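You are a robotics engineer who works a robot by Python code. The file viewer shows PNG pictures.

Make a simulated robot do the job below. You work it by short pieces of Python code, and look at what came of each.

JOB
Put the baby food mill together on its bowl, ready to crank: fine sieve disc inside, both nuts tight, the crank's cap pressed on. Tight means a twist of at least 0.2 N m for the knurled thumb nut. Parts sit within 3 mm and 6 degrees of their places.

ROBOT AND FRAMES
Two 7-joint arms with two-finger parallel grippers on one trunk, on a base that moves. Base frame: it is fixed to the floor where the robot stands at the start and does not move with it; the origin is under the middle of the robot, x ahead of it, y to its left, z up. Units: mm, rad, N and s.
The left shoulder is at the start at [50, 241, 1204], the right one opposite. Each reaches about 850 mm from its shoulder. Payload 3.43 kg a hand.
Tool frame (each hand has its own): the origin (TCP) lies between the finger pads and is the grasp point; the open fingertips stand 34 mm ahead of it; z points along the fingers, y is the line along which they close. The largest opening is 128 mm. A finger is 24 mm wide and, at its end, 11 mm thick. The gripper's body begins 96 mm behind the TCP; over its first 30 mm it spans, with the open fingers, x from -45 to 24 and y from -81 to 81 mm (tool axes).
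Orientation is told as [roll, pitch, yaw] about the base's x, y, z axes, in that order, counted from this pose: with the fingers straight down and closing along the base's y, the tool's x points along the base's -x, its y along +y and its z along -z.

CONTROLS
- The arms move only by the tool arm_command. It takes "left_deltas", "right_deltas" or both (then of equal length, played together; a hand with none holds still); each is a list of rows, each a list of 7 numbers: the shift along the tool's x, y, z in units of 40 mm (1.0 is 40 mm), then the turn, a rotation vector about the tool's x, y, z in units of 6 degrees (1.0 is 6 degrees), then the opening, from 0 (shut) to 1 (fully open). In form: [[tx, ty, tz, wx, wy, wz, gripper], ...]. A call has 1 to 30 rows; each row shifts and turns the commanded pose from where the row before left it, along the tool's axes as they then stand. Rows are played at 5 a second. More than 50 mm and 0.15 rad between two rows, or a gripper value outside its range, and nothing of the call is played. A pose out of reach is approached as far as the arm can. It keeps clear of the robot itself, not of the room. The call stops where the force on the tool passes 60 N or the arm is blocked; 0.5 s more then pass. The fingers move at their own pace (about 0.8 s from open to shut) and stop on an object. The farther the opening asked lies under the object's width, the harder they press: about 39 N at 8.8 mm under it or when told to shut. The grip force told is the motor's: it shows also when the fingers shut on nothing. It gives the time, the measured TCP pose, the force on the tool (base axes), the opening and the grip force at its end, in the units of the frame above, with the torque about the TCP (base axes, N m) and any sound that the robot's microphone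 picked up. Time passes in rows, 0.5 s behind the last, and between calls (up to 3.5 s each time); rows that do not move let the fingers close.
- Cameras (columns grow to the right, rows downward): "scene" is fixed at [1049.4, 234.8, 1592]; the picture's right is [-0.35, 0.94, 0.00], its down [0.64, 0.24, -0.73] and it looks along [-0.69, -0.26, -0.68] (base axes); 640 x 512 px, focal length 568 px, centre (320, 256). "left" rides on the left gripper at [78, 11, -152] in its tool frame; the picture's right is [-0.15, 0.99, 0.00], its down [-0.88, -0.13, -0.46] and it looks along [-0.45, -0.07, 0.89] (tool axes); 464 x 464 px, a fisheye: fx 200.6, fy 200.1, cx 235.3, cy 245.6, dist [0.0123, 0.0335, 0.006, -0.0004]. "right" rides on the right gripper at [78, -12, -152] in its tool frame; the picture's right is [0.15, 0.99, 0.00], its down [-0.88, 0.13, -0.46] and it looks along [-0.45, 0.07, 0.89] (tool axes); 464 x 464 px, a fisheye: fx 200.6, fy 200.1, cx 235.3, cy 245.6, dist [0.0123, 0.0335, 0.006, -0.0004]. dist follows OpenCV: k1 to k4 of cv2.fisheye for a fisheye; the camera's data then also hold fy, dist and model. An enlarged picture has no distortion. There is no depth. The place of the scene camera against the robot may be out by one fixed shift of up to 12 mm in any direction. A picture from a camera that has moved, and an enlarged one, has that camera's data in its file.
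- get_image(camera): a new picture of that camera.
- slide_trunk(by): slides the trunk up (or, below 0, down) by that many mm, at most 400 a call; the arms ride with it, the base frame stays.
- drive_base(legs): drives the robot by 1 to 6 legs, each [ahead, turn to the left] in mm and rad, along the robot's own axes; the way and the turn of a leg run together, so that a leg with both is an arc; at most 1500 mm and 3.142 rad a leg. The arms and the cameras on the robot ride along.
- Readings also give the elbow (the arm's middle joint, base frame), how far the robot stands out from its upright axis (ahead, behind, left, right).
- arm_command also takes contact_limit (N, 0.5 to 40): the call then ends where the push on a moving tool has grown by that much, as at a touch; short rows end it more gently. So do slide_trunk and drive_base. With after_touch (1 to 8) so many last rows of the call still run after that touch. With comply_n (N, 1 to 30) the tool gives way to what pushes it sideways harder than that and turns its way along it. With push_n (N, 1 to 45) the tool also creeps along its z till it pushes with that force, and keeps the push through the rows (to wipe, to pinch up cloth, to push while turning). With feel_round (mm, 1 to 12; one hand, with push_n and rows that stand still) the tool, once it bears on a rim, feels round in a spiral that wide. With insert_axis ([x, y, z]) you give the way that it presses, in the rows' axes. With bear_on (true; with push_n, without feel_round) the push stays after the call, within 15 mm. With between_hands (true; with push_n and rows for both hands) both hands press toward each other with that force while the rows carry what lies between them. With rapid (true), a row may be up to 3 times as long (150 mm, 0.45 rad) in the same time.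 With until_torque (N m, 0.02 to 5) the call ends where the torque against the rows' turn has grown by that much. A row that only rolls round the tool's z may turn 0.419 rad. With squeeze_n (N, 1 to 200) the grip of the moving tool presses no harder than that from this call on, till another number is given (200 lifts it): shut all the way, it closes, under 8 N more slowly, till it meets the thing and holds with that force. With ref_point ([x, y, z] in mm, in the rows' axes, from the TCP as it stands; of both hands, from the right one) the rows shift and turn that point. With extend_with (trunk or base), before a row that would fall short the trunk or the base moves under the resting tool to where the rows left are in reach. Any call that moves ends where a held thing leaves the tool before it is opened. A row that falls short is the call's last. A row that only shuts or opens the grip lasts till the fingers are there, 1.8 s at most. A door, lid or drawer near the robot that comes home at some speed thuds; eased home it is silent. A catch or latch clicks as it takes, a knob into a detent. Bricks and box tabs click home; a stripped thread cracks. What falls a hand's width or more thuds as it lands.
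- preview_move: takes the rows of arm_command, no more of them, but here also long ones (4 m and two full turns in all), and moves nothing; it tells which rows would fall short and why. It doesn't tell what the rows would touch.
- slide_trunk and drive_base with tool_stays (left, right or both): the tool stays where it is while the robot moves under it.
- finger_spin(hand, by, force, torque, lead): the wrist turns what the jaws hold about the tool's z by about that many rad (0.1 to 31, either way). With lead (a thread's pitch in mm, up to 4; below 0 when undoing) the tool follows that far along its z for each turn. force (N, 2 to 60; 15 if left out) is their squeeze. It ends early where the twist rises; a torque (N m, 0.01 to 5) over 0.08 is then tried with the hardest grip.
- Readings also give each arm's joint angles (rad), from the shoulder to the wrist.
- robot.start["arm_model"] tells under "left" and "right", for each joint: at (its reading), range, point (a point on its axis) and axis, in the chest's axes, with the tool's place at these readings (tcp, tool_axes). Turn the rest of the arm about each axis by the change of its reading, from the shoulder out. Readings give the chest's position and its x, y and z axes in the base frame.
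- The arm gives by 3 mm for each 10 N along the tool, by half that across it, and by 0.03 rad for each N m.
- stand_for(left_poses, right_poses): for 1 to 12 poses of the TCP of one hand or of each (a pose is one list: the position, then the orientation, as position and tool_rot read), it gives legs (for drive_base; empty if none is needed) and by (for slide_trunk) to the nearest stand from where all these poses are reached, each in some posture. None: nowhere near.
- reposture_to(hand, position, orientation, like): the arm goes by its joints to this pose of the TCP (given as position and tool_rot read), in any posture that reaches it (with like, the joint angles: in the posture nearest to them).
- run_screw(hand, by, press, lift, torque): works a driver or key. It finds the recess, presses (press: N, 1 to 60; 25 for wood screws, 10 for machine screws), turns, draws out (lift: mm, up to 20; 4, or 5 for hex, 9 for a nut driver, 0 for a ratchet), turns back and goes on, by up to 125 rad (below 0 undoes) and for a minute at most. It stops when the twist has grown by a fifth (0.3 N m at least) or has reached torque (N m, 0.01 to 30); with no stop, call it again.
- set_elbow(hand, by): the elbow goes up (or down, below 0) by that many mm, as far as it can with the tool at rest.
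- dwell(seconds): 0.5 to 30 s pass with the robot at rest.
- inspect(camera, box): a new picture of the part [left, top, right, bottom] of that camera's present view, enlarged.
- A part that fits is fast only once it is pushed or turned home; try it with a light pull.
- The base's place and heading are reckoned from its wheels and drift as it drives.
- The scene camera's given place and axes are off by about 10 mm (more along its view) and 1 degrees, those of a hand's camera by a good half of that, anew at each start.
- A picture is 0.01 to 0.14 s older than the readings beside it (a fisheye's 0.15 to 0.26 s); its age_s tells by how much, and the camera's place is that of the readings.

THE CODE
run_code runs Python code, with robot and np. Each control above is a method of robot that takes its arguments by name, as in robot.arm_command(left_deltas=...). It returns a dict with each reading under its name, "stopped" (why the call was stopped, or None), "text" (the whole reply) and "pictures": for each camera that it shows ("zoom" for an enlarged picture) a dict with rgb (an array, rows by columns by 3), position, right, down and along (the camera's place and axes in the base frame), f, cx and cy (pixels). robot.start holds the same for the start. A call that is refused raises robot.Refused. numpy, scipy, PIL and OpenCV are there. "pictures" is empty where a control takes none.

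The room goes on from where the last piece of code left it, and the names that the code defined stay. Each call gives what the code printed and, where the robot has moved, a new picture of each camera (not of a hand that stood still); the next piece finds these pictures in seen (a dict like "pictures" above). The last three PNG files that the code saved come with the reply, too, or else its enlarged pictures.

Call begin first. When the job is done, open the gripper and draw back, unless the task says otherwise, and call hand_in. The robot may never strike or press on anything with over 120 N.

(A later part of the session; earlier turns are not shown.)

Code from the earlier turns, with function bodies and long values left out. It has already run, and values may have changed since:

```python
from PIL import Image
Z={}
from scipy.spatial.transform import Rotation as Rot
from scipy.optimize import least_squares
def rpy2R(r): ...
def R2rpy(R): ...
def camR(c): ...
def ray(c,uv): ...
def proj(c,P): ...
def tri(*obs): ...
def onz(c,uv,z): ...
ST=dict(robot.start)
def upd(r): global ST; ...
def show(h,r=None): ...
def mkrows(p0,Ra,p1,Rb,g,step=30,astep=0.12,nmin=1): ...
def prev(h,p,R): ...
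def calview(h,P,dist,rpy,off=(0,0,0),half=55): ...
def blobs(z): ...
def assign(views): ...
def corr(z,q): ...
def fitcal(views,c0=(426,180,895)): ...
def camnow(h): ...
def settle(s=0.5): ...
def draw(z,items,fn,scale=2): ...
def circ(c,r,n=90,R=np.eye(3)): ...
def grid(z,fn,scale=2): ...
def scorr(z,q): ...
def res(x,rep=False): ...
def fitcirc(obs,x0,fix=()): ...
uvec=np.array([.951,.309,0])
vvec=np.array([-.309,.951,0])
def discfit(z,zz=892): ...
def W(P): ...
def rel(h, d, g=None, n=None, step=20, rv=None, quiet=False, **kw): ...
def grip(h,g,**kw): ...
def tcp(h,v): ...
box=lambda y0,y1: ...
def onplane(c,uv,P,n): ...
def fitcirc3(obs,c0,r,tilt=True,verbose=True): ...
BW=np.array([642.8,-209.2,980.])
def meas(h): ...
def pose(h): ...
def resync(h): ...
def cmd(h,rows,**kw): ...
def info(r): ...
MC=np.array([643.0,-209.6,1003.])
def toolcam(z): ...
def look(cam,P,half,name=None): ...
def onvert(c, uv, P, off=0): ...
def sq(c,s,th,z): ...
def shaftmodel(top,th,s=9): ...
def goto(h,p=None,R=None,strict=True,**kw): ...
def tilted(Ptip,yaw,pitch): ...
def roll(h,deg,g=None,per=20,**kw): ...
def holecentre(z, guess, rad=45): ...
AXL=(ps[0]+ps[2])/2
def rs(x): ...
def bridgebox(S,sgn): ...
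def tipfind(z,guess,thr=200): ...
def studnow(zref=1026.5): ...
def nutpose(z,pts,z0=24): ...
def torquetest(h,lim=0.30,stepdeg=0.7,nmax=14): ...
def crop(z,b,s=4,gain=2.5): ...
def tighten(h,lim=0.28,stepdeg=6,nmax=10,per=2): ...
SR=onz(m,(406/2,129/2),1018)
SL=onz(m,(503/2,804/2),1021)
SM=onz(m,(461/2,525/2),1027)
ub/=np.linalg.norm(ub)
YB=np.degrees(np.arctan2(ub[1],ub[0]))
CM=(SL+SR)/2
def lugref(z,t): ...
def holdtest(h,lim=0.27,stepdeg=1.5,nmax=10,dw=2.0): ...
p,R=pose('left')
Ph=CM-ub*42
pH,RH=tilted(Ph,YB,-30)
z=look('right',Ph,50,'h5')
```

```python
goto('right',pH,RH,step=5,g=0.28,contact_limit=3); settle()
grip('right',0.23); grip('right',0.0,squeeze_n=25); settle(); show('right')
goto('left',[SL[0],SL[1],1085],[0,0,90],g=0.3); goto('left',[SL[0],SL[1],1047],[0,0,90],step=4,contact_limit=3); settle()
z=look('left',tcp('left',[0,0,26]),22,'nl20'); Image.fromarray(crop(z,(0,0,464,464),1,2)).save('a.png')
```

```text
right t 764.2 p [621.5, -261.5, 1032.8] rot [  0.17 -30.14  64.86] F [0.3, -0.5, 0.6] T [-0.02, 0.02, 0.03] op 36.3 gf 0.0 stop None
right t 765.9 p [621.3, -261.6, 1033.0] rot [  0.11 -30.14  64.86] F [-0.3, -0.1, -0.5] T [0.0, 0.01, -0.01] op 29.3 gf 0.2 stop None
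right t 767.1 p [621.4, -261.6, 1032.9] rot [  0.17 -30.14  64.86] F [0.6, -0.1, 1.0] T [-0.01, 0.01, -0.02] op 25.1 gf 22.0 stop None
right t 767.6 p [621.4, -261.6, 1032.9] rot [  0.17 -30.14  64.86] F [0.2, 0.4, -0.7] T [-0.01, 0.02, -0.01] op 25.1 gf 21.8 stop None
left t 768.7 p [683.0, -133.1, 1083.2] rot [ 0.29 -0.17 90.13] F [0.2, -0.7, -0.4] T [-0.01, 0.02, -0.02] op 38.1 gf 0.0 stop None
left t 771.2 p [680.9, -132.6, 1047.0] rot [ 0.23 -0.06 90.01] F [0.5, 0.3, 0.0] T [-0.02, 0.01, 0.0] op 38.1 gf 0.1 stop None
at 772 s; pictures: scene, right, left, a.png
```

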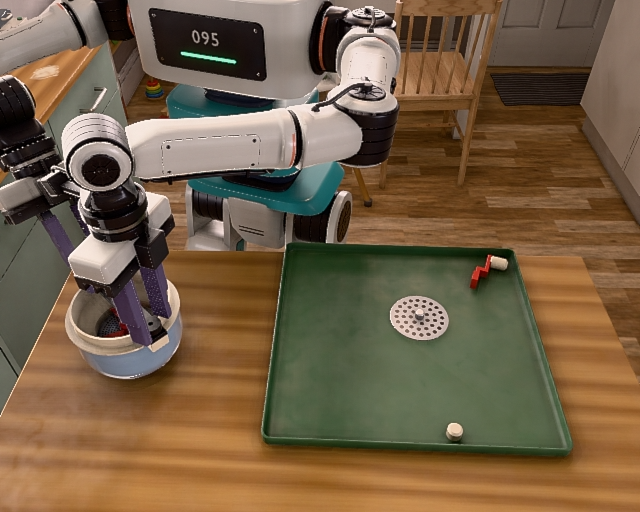

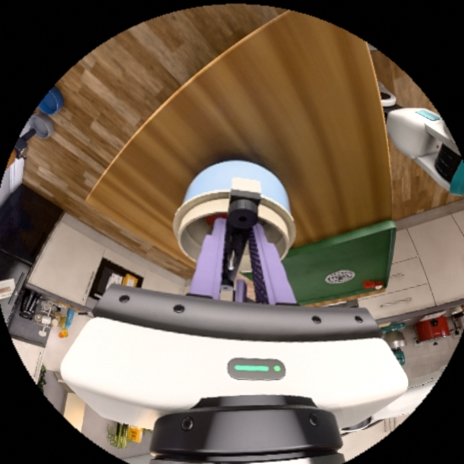

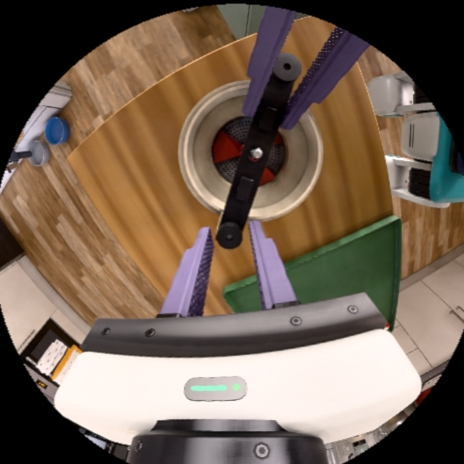

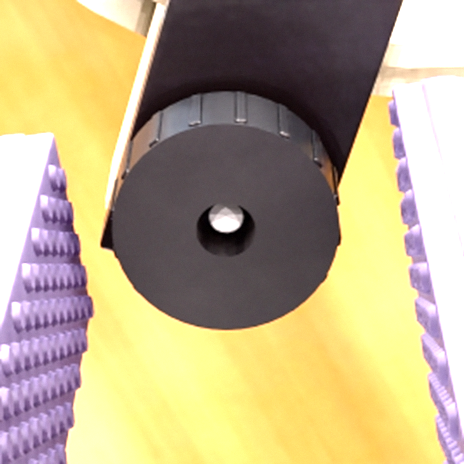

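```python
x=nutpose(Z['nl20'],[(113,228),(339,228),(226,124),(226,329)]); print(x)
d=pose('left')[1]@((x[0][:3]-AXL)*[1,1,0]); rel('left',[d[0],d[1],0]); settle()
grip('left',0.0,squeeze_n=39); settle()
holdtest('left',stepdeg=2.5,nmax=12,dw=1.0)
```

```text
(array([-0.17, -0.97, 27.52, 13.05]), 0.01)
left t 772.1 p [680.2, -132.5, 1046.5] rot [ 0.34  0.   89.95] F [-0.2, -0.4, -0.2] T [0.01, 0.01, 0.02] op 38.1 gf 0.0 stop None
left t 773.6 p [680.1, -132.8, 1046.5] rot [ 0.23  0.   89.95] F [0.2, -0.2, 0.7] T [0.0, 0.01, -0.03] op 23.7 gf 39.5 stop None
0 88.8 op 23.8 F [1.9, -1.3, 0.2] T end 0.55 1s 0.65 later 0.59 []
at 777 s; pictures: scene, left
```

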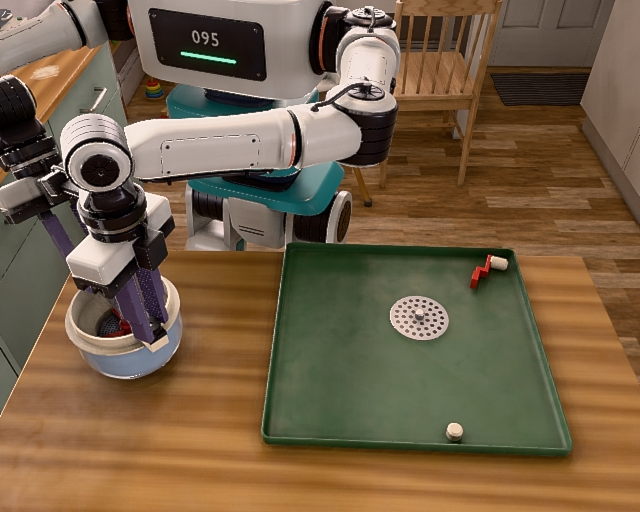

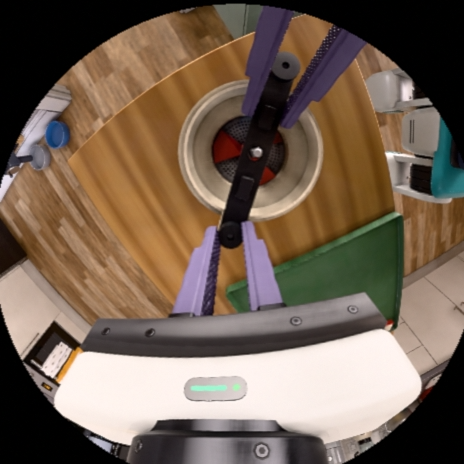

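```python
r=grip('left',0.3); info(r); print([k for k in ST])
rel('left',[0,0,60],step=12)
grip('right',0.24); grip('right',0.32)
p,R=pose('right'); goto('right',p-R[:,2]*80,R,step=15)
goto('right',[470,-400,1130],[0,0,30])
goto('left',[690,-130,1085],[0,0,66],g=0.6); goto('left',[680,-133,1070],[0,0,66]); settle()
z=look('left',SM+[0,0,-10],14,'sq1'); grid(z,'a.png',2)
z=look('left',CM+[0,0,-10],105,'m4'); grid(z,'c.png',2)
zs=look('scene',MC+[0,0,-30],105,'m4s'); draw(zs,[circ(BW+[0,0,3],79)],'b.png',2)
```

```text
left t 777.7 p [681.0, -133.8, 1048.3] rot [ 0.06 -0.11 87.66] F [-0.2, 0.1, -0.1] T [0.02, 0.0, 0.01] op 38.8 gf 0.1 stop None
["left joints allow a turn about the tool's z of: [2.094, -3.665]"]
['stopped', 'text', 't', 'left_position', 'left_tool_rot', 'left_wrist_force', 'left_torque', 'left_opening', 'left_gripper_force', 'left_joint angles', 'left_elbow', 'right_position', 'right_tool_rot', 'right_wrist_force', 'right_torque', 'right_opening', 'right_gripper_force', 'right_joint angles', 'right_elbow', 'trunk travel left (down, up)', 'robot x, y, heading', 'stands out', 'chest position', 'chest axes', 'pictures', 'arm_model', "left joints allow a turn about the tool's z of", 'left_mean force', 'right_mean force', 'left hand out of reach, approached as far as the arm can', 'stopped in row 14 (left hand)', "right joints allow a turn about the tool's z of", 'stopped in row 13 (left hand)', 'stopped in row 17 (left hand)', 'stopped in row 22 (left hand)', 'stopped in row 24 (left hand)', 'stopped in row 11 (left hand)', 'stopped in row 10 (left hand)', 'fingers rolled', 'strokes', 'stopped in row 3 (left hand)', 'stopped in row 10 (right hand)']
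left t 779.1 p [681.5, -133.8, 1106.7] rot [ 0.23 -0.11 87.61] F [-0.5, 0.5, 0.3] T [0.01, 0.01, -0.01] op 38.8 gf 0.1 stop None
right t 780.9 p [621.3, -261.7, 1032.8] rot [  0.29 -30.08  64.74] F [0.3, 0.0, -0.1] T [0.01, -0.02, 0.02] op 31.0 gf 0.0 stop None
right t 781.7 p [621.3, -261.7, 1032.8] rot [  0.29 -30.08  64.74] F [-0.2, 0.4, 0.3] T [0.0, 0.01, -0.01] op 41.0 gf 0.0 stop None
right t 783.5 p [604.3, -299.7, 1102.5] rot [  0.29 -30.08  64.74] F [-0.3, 0.2, -0.2] T [0.0, 0.01, 0.03] op 41.0 gf 0.0 stop None
right t 785.4 p [469.5, -401.3, 1130.8] rot [-0.4   0.06 29.91] F [0.2, -0.3, 0.1] T [-0.04, 0.03, 0.02] op 41.0 gf 0.1 stop None
left t 786.7 p [688.5, -130.7, 1085.0] rot [-0.29  0.   65.49] F [-0.5, -0.3, -0.2] T [-0.01, 0.0, -0.04] op 76.7 gf 0.2 stop None
left t 787.2 p [678.4, -132.9, 1069.1] rot [-0.46 -0.06 65.6 ] F [-0.2, -0.1, 0.2] T [0.01, 0.0, -0.02] op 76.7 gf 0.0 stop None
at 788 s; pictures: scene, right, left, a.png, c.png, b.png
```

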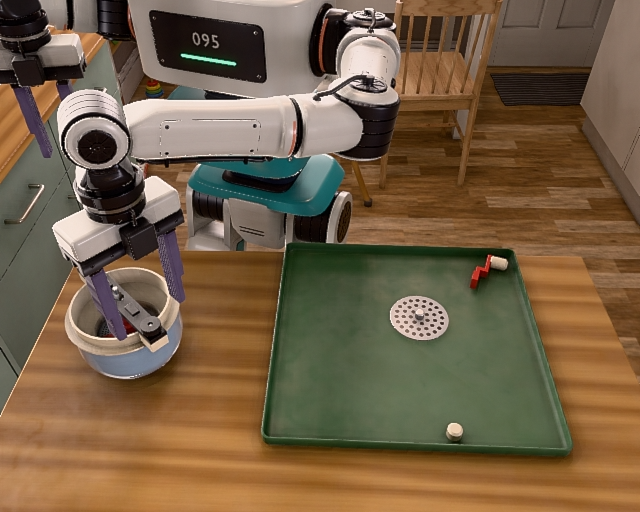

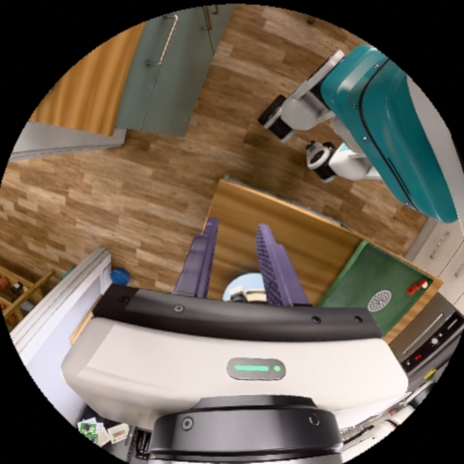

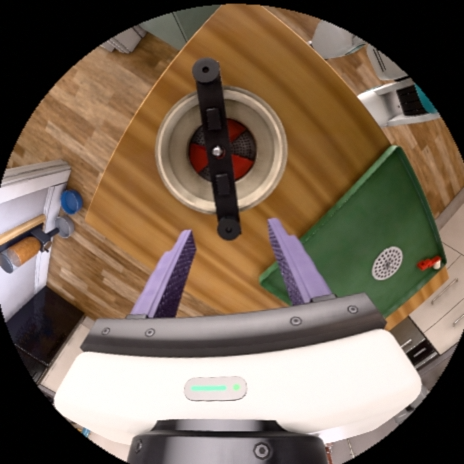

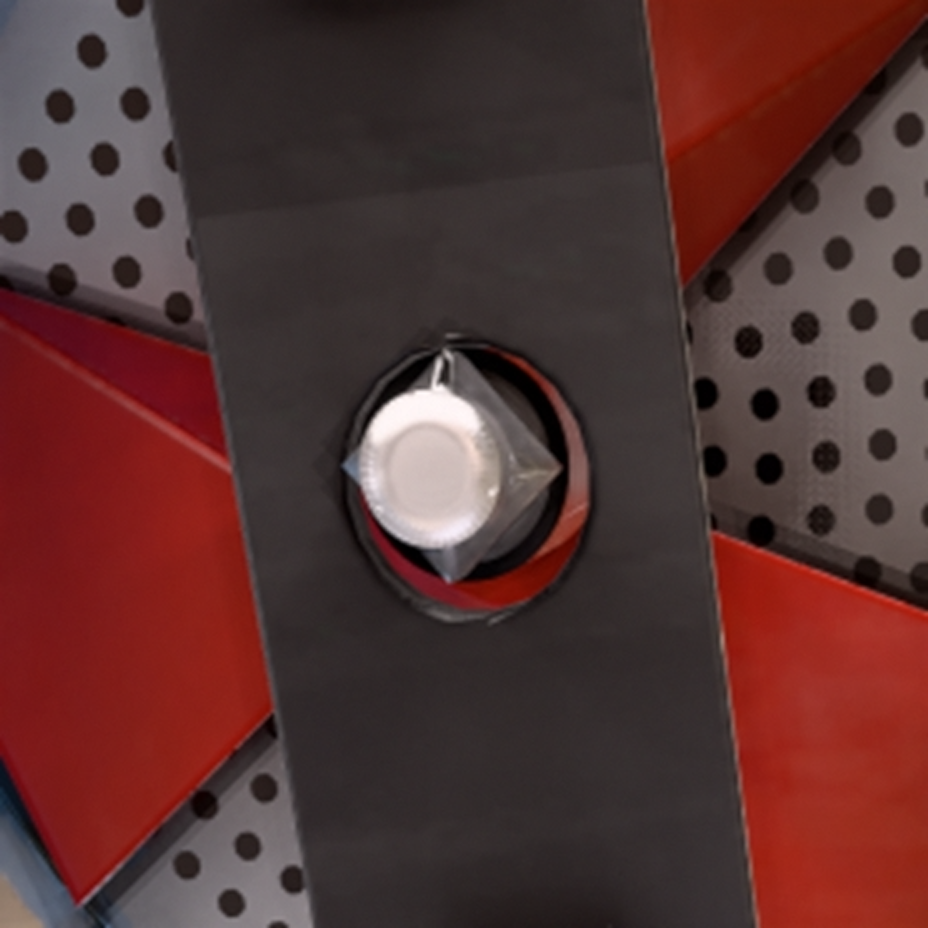

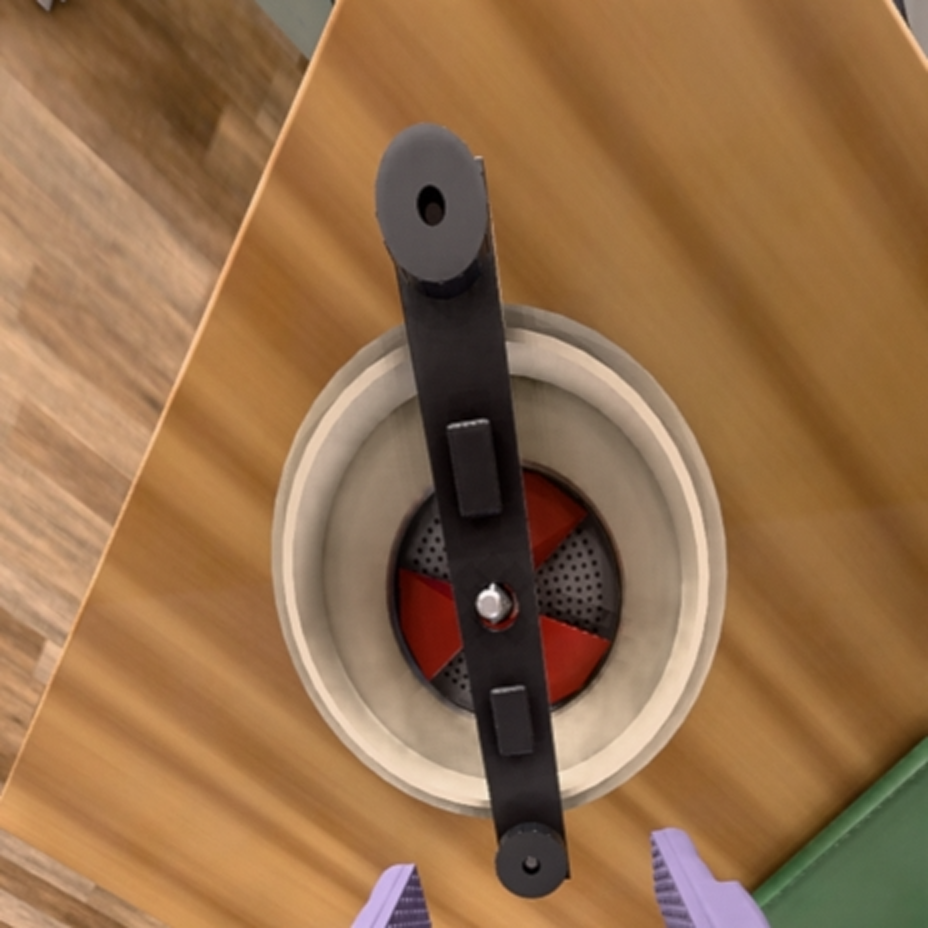

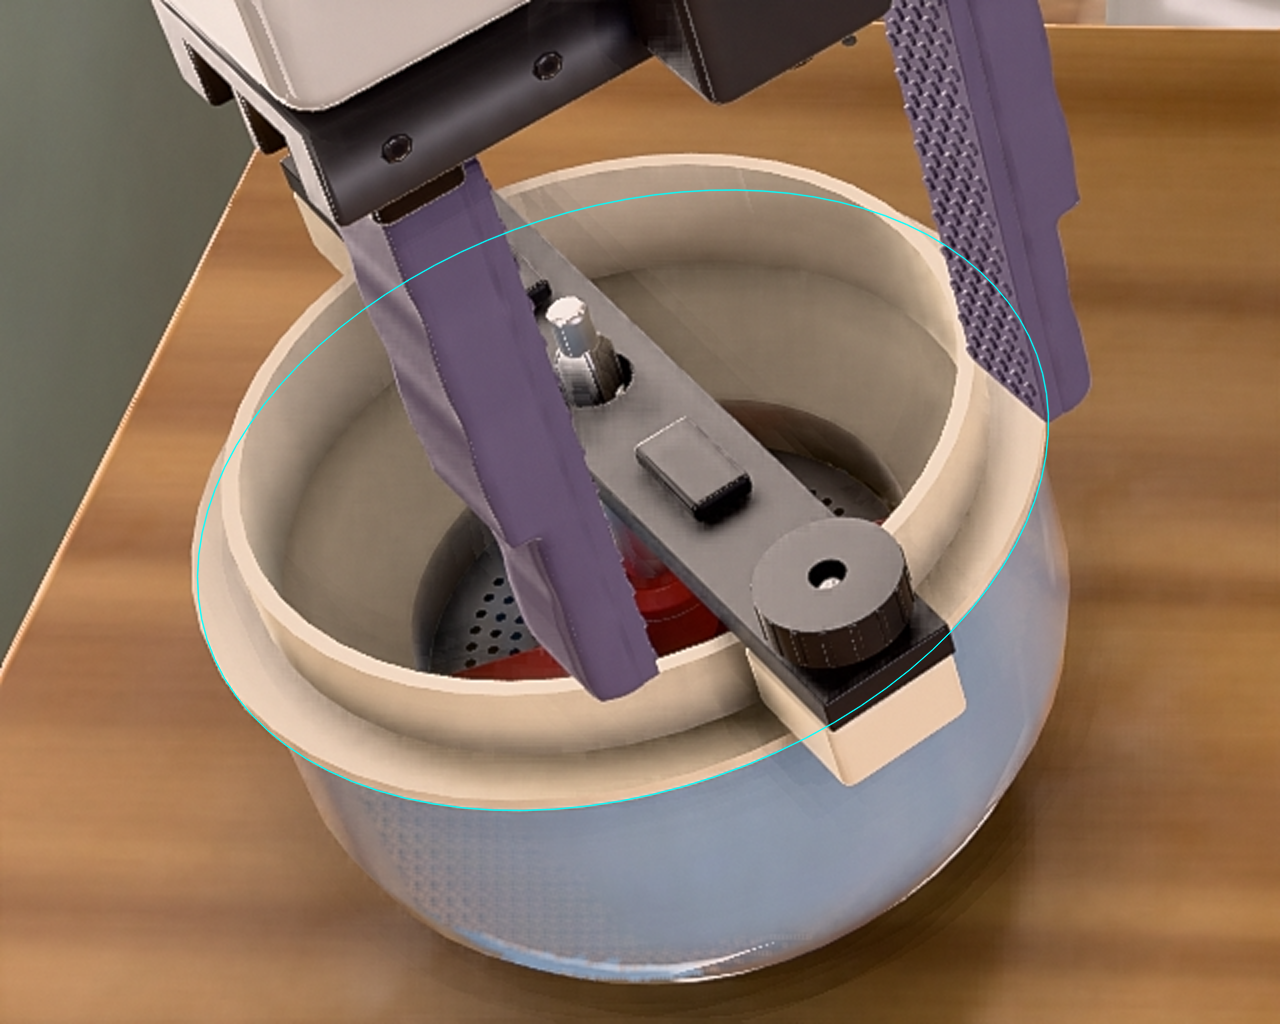

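```python
z=Z['sq1']; cs=[onz(z,np.array(u)/2,1015) for u in[(447,345),(342,466),(451,583),(560,468)]]; print(np.array(cs))
d1=cs[2]-cs[0]; d2=cs[3]-cs[1]; a1_=np.degrees(np.arctan2(d1[1],d1[0])); a2_=np.degrees(np.arctan2(d2[1],d2[0])); print(a1_,a2_,np.linalg.norm(d1)/2**.5,np.linalg.norm(d2)/2**.5)
TH=(a1_+a2_-90)/2-45; print('flats face',TH)
SM=onz(z,(428/2,466/2),1027); print(SM,np.mean(cs,0),onz(z,(468/2,478/2),1008.5))
goto('left',[620,-40,1090],[0,0,66]); goto('left',[520,150,1000],[0,0,50]); goto('left',[385,280,985],[0,0,0]); settle()
print(ST['left_joint angles'],ST['left_elbow'])
z=look('left',[305,268,905],55,'ck4'); grid(z,'a.png',2)
z=look('scene',[305,268,905],40,'ck4s'); grid(z,'b.png',2)
```

```text
[[ 642.59 -214.87 1015.  ]
 [ 650.61 -213.17 1015.  ]
 [ 648.9  -205.38 1015.  ]
 [ 640.77 -206.86 1015.  ]]
56.38729981545314 147.3112993530905 8.059112350180358 8.26904304208045
flats face 11.849299584271819
[ 645.82 -210.27 1027.  ] [ 645.72 -210.07 1015.  ] [ 645.65 -209.28 1008.5 ]
left t 789.0 p [619.6, -38.8, 1090.3] rot [-0.17 -0.11 65.66] F [0.5, 0.4, -1.5] T [0.0, 0.04, 0.01] op 76.7 gf 0.1 stop None
left t 791.0 p [519.1, 151.1, 999.4] rot [-0.17  0.06 49.96] F [0.2, -0.5, -0.2] T [0.01, 0.0, 0.0] op 76.7 gf 0.0 stop None
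left t 793.0 p [386.1, 279.1, 985.7] rot [0.06 0.11 0.  ] F [0.0, -0.3, 0.0] T [0.01, 0.01, -0.03] op 76.7 gf 0.1 stop None
[1.494, 1.913, -1.454, 2.037, -1.527, 1.6, -3.011] [84.3, 298.9, 1208.9]
at 793 s; pictures: scene, left, a.png, b.png
```

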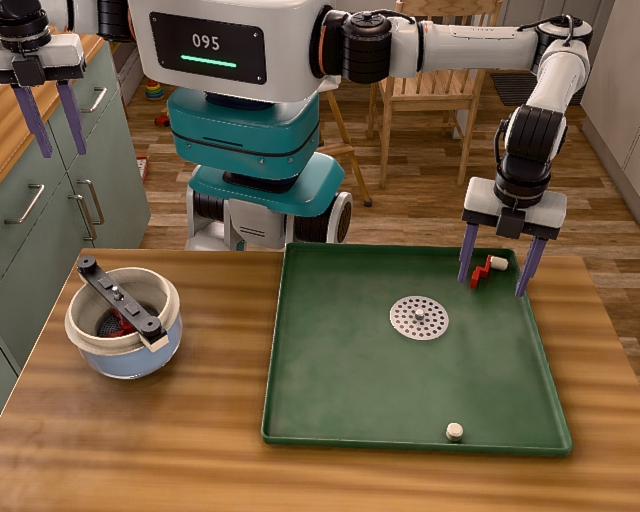

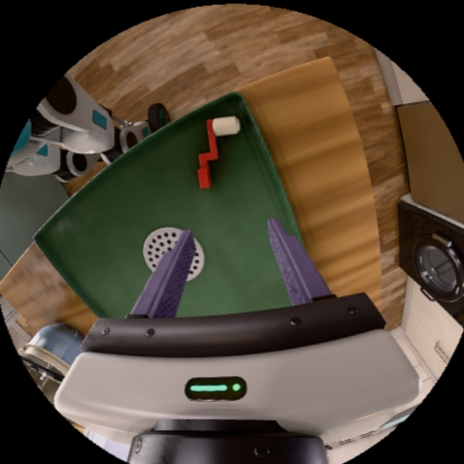

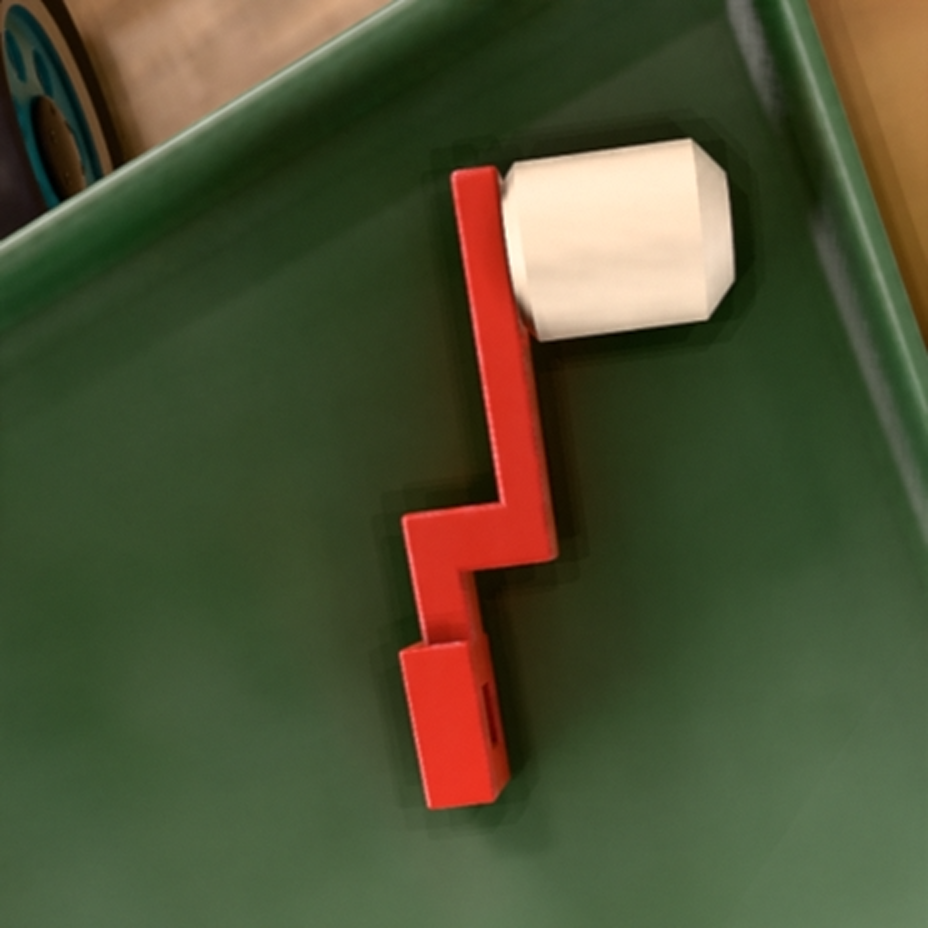

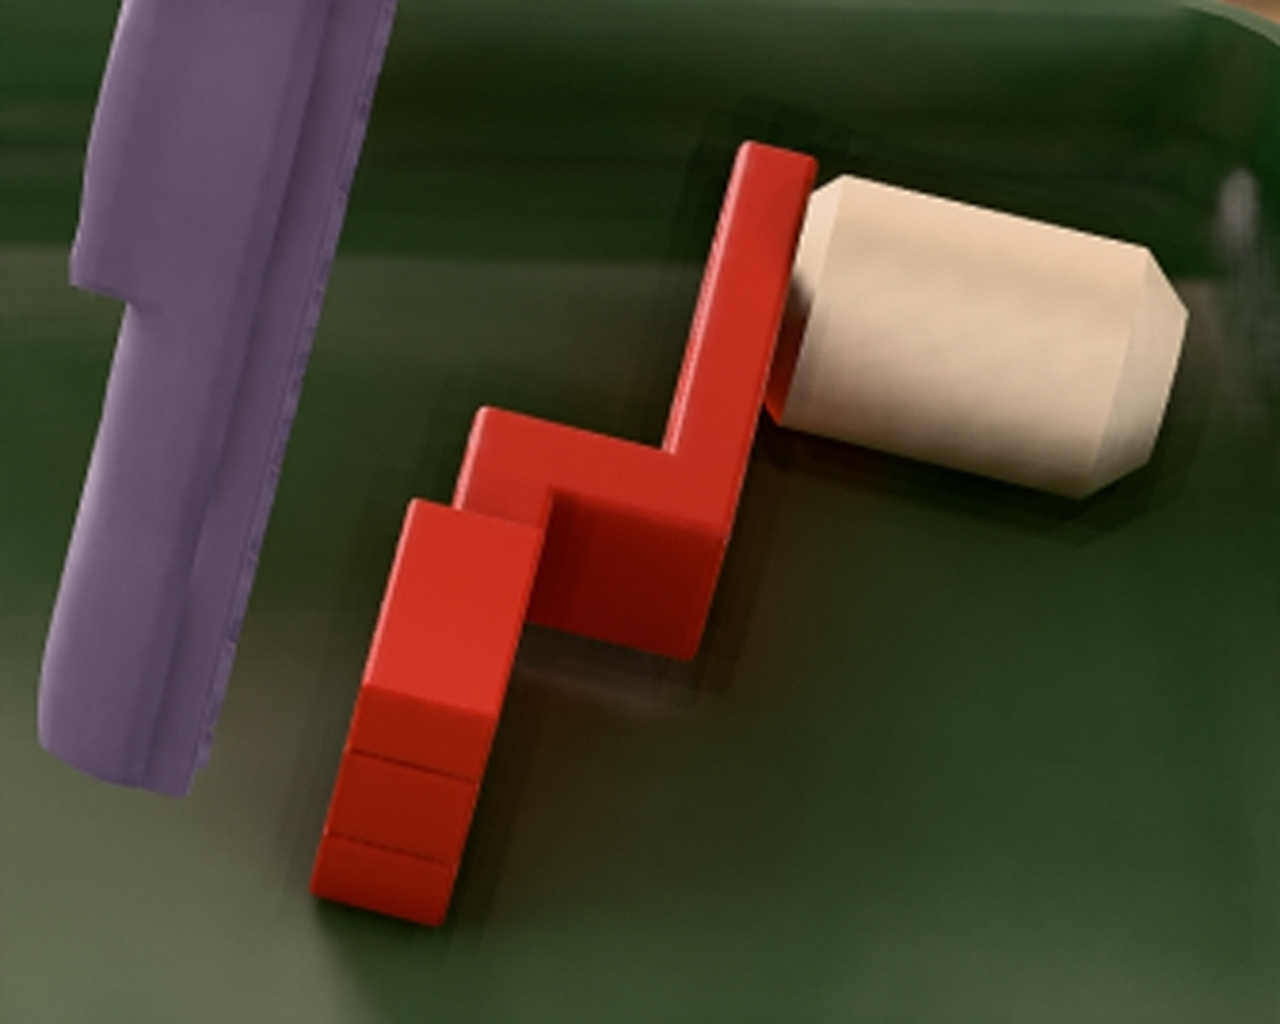

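```python
def crankpts(d):
    hw,hh,aw,x1,x2,x3,z1,z2,z3,z4=d
    return {'hA':(-hw,hw,0),'hB':(-hw,hw,hh),'hC':(hw,hw,0),'hD':(hw,hw,hh),'hA_':(-hw,-hw,0),'hB_':(-hw,-hw,hh),'hC_':(hw,-hw,0),'hD_':(hw,-hw,hh),
     's1':(x2,aw,z1),'s2':(x1,aw,z4),'s2_':(x1,-aw,z4),'s1_':(x2,-aw,z1),'i1':(x1,aw,z2),'i2':(x2,aw,z3),'e1':(x3,aw,z3),'e2':(x3,aw,z4),'e1_':(x3,-aw,z3),'e2_':(x3,-aw,z4)}
CO={'ck4':{'hA':(428,808),'hB':(493,802),'hC':(399,653),'hD':(467,643),'s1':(402,517),'s2':(553,558),'i1':(459,571),'i2':(499,504),'e1':(451,172),'e2':(496,167),'hB_':(510,778)},
 'ck4s':{'hA':(362,686),'hB':(497,715),'hC':(411,498),'hD':(545,529),'hA_':(310,892),'hB_':(444,926),'s1':(479,406),'s2':(727,530),'s2_':(695,660),'i1':(551,487),'i2':(677,456),'e1':(746,141),'e2':(819,158)},
 'ck2':{'hA':(176,458),'hB':(190,534),'hC':(346,440),'hD':(354,510),'s1':(476,436),'s2':(432,586),'e1':(766,508),'e2':(768,546),'hA_':(192,418),'hC_':(346,398)},
 'ck3':{'hA':(182,452),'hB':(192,518),'hC':(350,432),'hD':(358,496),'s1':(480,420),'s2':(434,562),'e1':(770,482),'e2':(770,520),'hA_':(186,388),'hC_':(342,368)}}
R_c0=np.array([[-1,0,0],[0,0,1],[0,1,0.]]).T  # columns: crank X,Y,Z in base axes
vs=list(CO)
def rs(x,rep=False):
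    Rc=Rot.from_rotvec(x[3:6]).as_matrix()@R_c0; pts=crankpts(x[6:16]); o=[]
    for i,v in enumerate(vs):
        q=x[16+3*i:19+3*i]; c=dict(Z[v]); c['position']=c['position']+q; o+=list(q/(2.0 if v=='ck4s' else 0.9))
        for k,uv in CO[v].items():
            P=x[:3]+Rc@np.array(pts[k]); e=(proj(c,P)[0]-np.array(uv)/2)/c['f']*np.linalg.norm(c['position']-P); o+=list(e/0.25)
            if rep and np.linalg.norm(e)>0.5: print(v,k,e)
    return np.array(o)
x0=np.r_[328,251,901,0,0,0,11,10,8,20,28,65,2,8,17,23,np.zeros(12)]
f3=least_squares(rs,x0,loss='soft_l1'); rs(f3.x,True); print(f3.x[:3],np.degrees(f3.x[3:6]),f3.x[6:16],f3.x[16:].reshape(-1,3))
CD=f3.x[6:16]; CP=f3.x[:3]; CR=Rot.from_rotvec(f3.x[3:6]).as_matrix()@R_c0; print(CR)
z=Z['ck4']; c=dict(z); c['position']=c['position']+f3.x[16:19]
for n,uv in[('knob a',(513,162)),('knob b',(692,139)),('knob c',(541,340)),('knob d',(707,320)),('top a',(726,175)),('top b',(736,280))]:
    print(n,CR.T@(onplane(c,np.array(uv)/2,CP,CR[:,1])-CP))
for n,uv,zz in[('near wall foot',(330,150),890),('near wall top in',(300,75),909),('left wall foot',(800,230),890),('left wall top in',(850,230),909),('left top out',(888,230),909)]:
    P=onz(c,np.array(uv)/2,zz); print(n,P,'u',P@uvec,'v',P@vvec)
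```

```text
ck4 i2 [ 0.52 -0.07]
ck4s i2 [-0.62 -0.44]
ck2 hC [-0.56 -0.1 ]
[328.54 251.74 900.8 ] [ 0.33 -1.51 -1.55] [10.86  9.77  6.57 20.21 27.87 65.92  2.93  9.61 17.19 22.81] [[-0.98 -0.39  0.79]
 [ 0.51  0.16 -0.63]
 [ 0.22  0.12  0.07]
 [ 0.38  0.22 -0.68]]
[[-1.   -0.03  0.03]
 [ 0.03 -0.01  1.  ]
 [-0.03  1.    0.01]]
knob a [67.36  0.   24.56]
knob b [67.18  0.   48.12]
knob c [47.18  0.   25.07]
knob d [46.96  0.   47.87]
top a [62.84 -0.   52.12]
top b [51.09  0.   52.25]
near wall foot [255.69 253.28 890.  ] u 321.41937647572405 v 161.85819961699144
near wall top in [251.33 254.61 909.  ] u 317.6867843916673 v 164.47169557773083
left wall foot [273.42 315.33 890.  ] u 357.4578015338989 v 215.3976918125303
left wall top in [276.42 320.05 909.  ] u 361.76725092125105 v 218.9551779860387
left top out [277.09 324.87 909.  ] u 363.8946929042443 v 223.33262896632618
at 793 s; pictures: none, as the robot has not moved
```

```python
gp=CP+CR@np.array([30,0,13]); yawc=np.degrees(np.arctan2(CR[1,0],CR[0,0])); print(gp,yawc)
roll('left',-90,g=0.28); roll('left',-88)
goto('left',[gp[0],gp[1],955],[0,0,yawc],step=15); settle(); print(ST['left_joint angles'],ST['left_elbow'])
def crankwire(P,R,d=None):
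    hw,hh,aw,x1,x2,x3,z1,z2,z3,z4=CD; T=lambda a:np.array(a,float)@R.T+P
    out=[T([(-hw,-hw,z),(hw,-hw,z),(hw,hw,z),(-hw,hw,z),(-hw,-hw,z)]) for z in(0,hh)]
    out+=[T([(sx*hw,sy*hw,0),(sx*hw,sy*hw,hh)]) for sx in(-1,1) for sy in(-1,1)]
    out+=[T([(hw,y,z1),(x2,y,z1),(x2,y,z3),(x3,y,z3),(x3,y,z4),(x1,y,z4),(x1,y,z2),(hw,y,z2)]) for y in(-aw,aw)]
    out+=[T(circ((57,0,z),10.1)) for z in(24.8,48)]+[T([(-4.3,-4.3,hh),(4.3,-4.3,hh),(4.3,4.3,hh),(-4.3,4.3,hh),(-4.3,-4.3,hh)])]
    return out
z=look('left',gp,50,'ck5'); draw(z,crankwire(CP,CR),'a.png',2)
```

```text
[298.91 265.55 900.09] 178.4450803049234
left t 800.2 p [300.6, 266.5, 954.0] rot [ -0.17   0.06 178.36] F [0.0, 0.8, 0.2] T [-0.03, -0.01, 0.03] op 35.5 gf 0.1 stop None
[1.422, 2.213, -1.56, 2.258, -1.573, 1.431, 0.021] [2.4, 258.3, 1231.7]
at 801 s; pictures: scene, left, a.png
```

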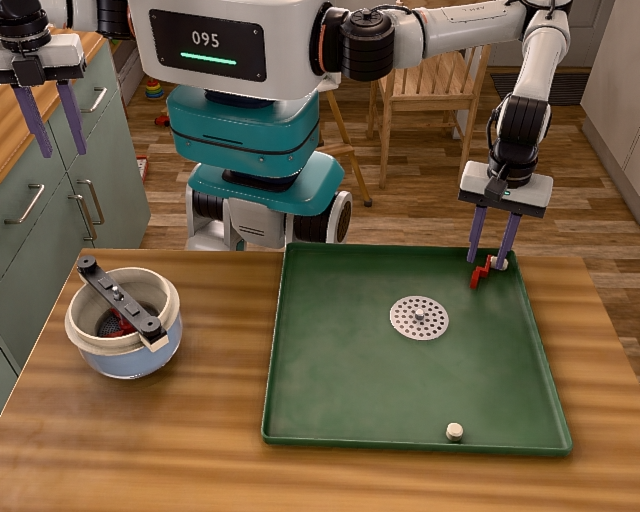

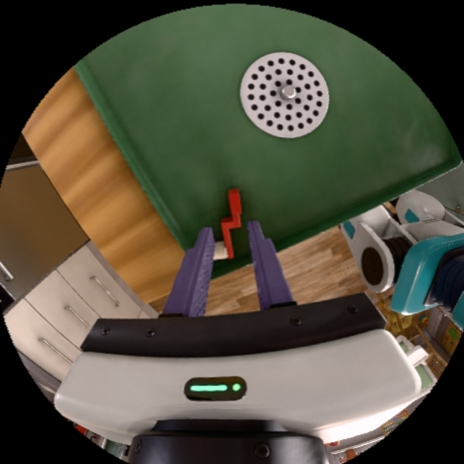

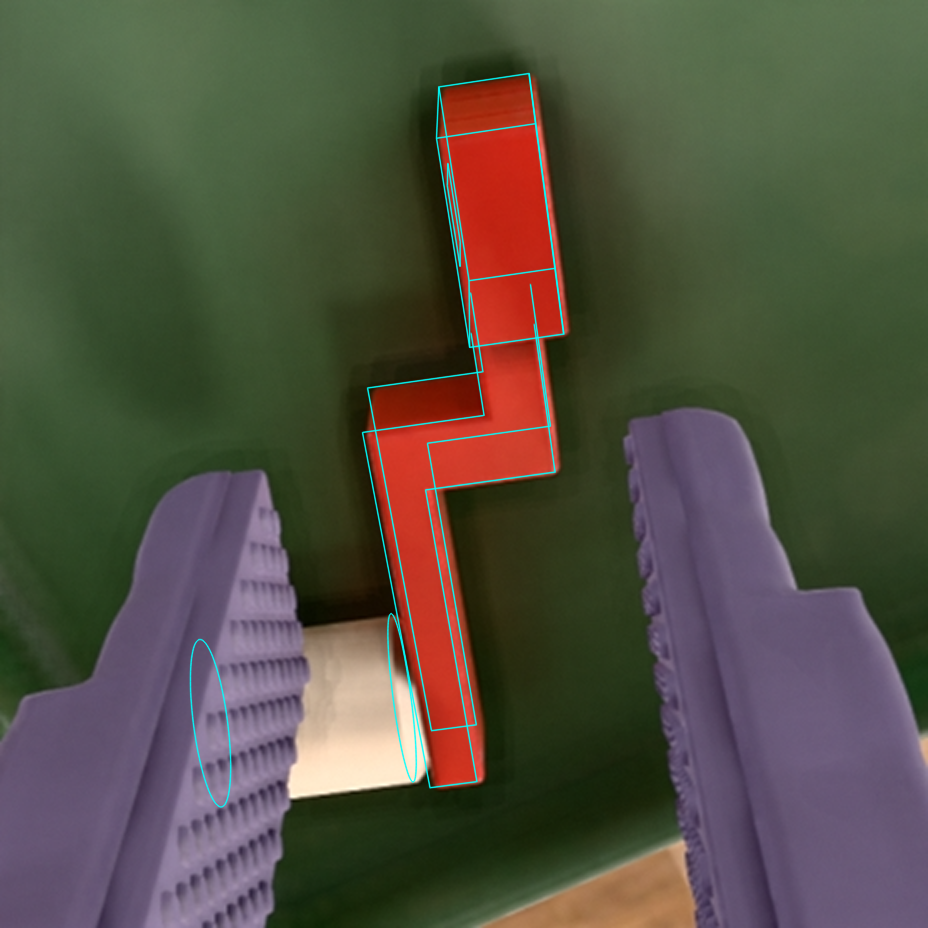

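```python
goto('left',[gp[0]+0.5,gp[1]-0.4,926],[0,0,yawc],step=3,g=0.25,contact_limit=3); settle()
grip('left',0.0,squeeze_n=20); settle(); z0=pose('left')[0][2]
rel('left',[0,0,38],step=6); settle(); show('left')
z=look('left',tcp('left',[0,0,26]),50,'ck6'); grid(z,'a.png',1)
goto('left',[430,220,z0+38],[0,0,205],step=20); print(ST['left_joint angles'])
goto('left',[577,126,z0+38],[0,0,270],step=20); print(ST['left_joint angles'])
goto('left',[577,126,z0+10],[0,0,281.85],step=8); print(ST['left_joint angles'])
r=rel('left',[0,0,-16],step=1.2,contact_limit=2.5); settle(); show('left')
z=look('scene',tcp('left',[0,0,26]),50); grid(z,'b.png',1)
```

```text
left t 803.2 p [299.5, 265.3, 926.6] rot [ -0.17  -0.06 178.36] F [-0.1, -0.2, -0.7] T [-0.03, -0.02, -0.05] op 32.7 gf 0.1 stop None
left t 805.3 p [299.4, 265.2, 926.5] rot [ -0.17  -0.06 178.36] F [0.0, 0.3, 0.4] T [-0.01, -0.03, -0.02] op 19.0 gf 17.8 stop None
left t 807.7 p [299.9, 265.0, 964.0] rot [ -0.17  -0.06 178.36] F [0.2, -0.1, 0.5] T [-0.02, -0.01, -0.02] op 19.0 gf 18.6 stop None
left t 808.2 p [300.0, 265.1, 964.0] rot [ -0.17  -0.06 178.36] F [1.0, -0.2, 0.4] T [0.0, 0.02, -0.04] op 19.0 gf 18.0 stop None
left t 810.0 p [429.7, 218.3, 965.0] rot [   0.17    0.23 -155.16] F [-0.2, -0.6, -0.1] T [0.02, -0.02, 0.01] op 19.0 gf 18.5 stop None
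[1.358, 1.73, -1.388, 2.098, -1.555, 1.525, 0.81]
left t 812.5 p [575.7, 125.3, 965.6] rot [  0.23   0.29 -90.13] F [0.6, -0.6, 0.1] T [0.04, -0.01, -0.01] op 19.0 gf 18.2 stop None
[1.426, 1.147, -1.398, 1.738, -1.628, 1.62, 2.157]
left t 813.6 p [577.6, 126.0, 937.2] rot [ -0.29   0.06 -77.92] F [0.3, -0.6, -1.1] T [0.01, 0.01, -0.02] op 19.0 gf 17.9 stop None
[1.367, 1.138, -1.414, 1.721, -1.656, 1.56, 2.36]
left t 816.6 p [577.2, 126.1, 926.0] rot [ -0.29   0.06 -77.98] F [-0.6, -0.2, 0.1] T [0.03, 0.01, -0.02] op 19.0 gf 17.7 stop stopped in row 13 (left hand): the force on the tool changed by as much as was asked; the commanded pose now lies on the row's line, as far along as the tool got
left t 817.1 p [577.2, 126.1, 926.0] rot [ -0.29   0.06 -77.98] F [0.0, -0.3, 0.6] T [0.01, -0.02, -0.03] op 19.0 gf 18.3 stop None
at 817 s; pictures: scene, left, a.png, b.png
```

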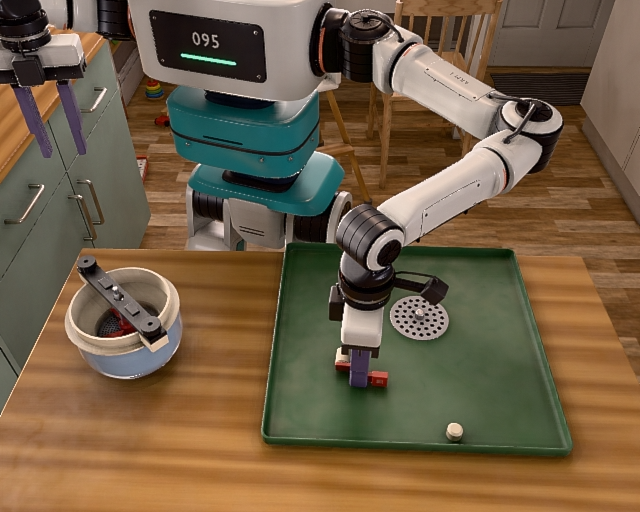

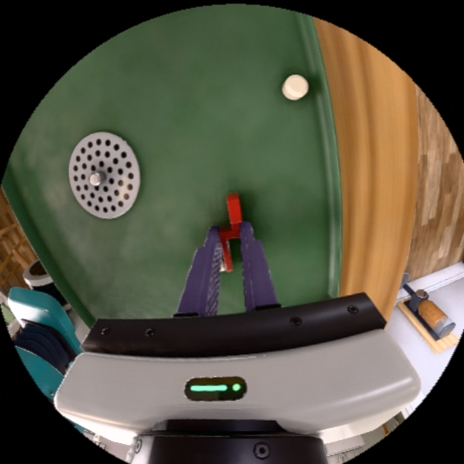

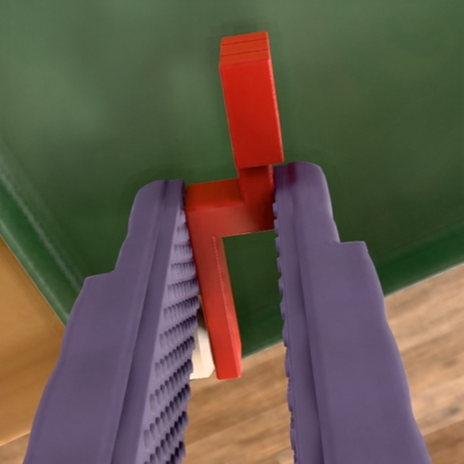

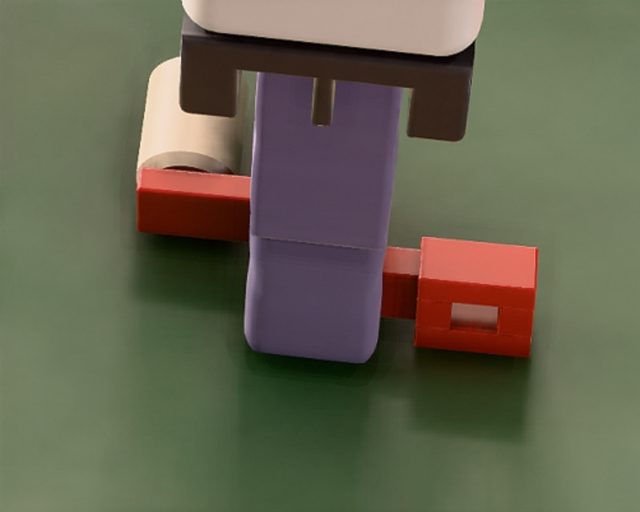

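```python
grip('left',0.25); rel('left',[0,0,60],step=12)
Rz=Rot.from_euler('z',281.85-yawc,degrees=True).as_matrix(); CR2=Rz@CR; CP2=np.array([577.2,126,0])+Rz@(CP-[gp[0]+0.5,gp[1]-0.4,0])
for i in range(3): roll('left',90,g=0.35)
settle(); show('left'); print(ST['left_joint angles'])
z=look('left',CP2+CR2@[30,0,20],55,'ck7'); draw(z,crankwire(CP2,CR2),'a.png',2)
zs=look('scene',CP2+CR2@[30,0,20],45,'ck7s'); draw(zs,crankwire(CP2,CR2),'b.png',2)
def knobgrip(P,R):
    zt=-(R[:,1]+R[:,2])/2**.5; xt=(R[:,2]-R[:,1])/2**.5; Rt=np.array([xt,np.cross(zt,xt),zt]).T
    tip=P+R@np.array([57.1,0.8,34.6]); return tip-34*zt,Rt
pk,Rk=knobgrip(CP2,CR2); print(pk,np.degrees(R2rpy(Rk))); print(prev('left',pk-Rk[:,2]*40,Rk))
```

```text
left t 818.1 p [577.2, 126.1, 926.0] rot [ -0.29   0.06 -77.98] F [0.0, -0.2, -0.1] T [0.01, -0.01, 0.03] op 31.9 gf 0.1 stop None
left t 819.5 p [577.2, 125.1, 986.1] rot [ -0.17   0.06 -77.98] F [-0.2, -0.2, 0.1] T [-0.01, -0.01, 0.0] op 31.9 gf 0.1 stop None
left t 824.1 p [575.9, 126.4, 985.7] rot [-0.29  0.11 12.03] F [0.7, 0.1, -0.1] T [-0.01, 0.0, 0.0] op 45.2 gf 0.1 stop None
[1.494, 1.148, -1.403, 1.724, -1.583, 1.67, -2.354]
[538.11  88.92 924.49] [  2.12 -44.63  10.36]
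left hand would fall short: row 3 (row 3: joint 4 at its end (1 is at the shoulder); short by 15.0 mm and 0.14 rad; the last pose is in reach with the trunk moved by -250.0 mm; with extend_with the robot looks for a place from which the rows are in reach)
at 824 s; pictures: scene, left, a.png, b.png
```

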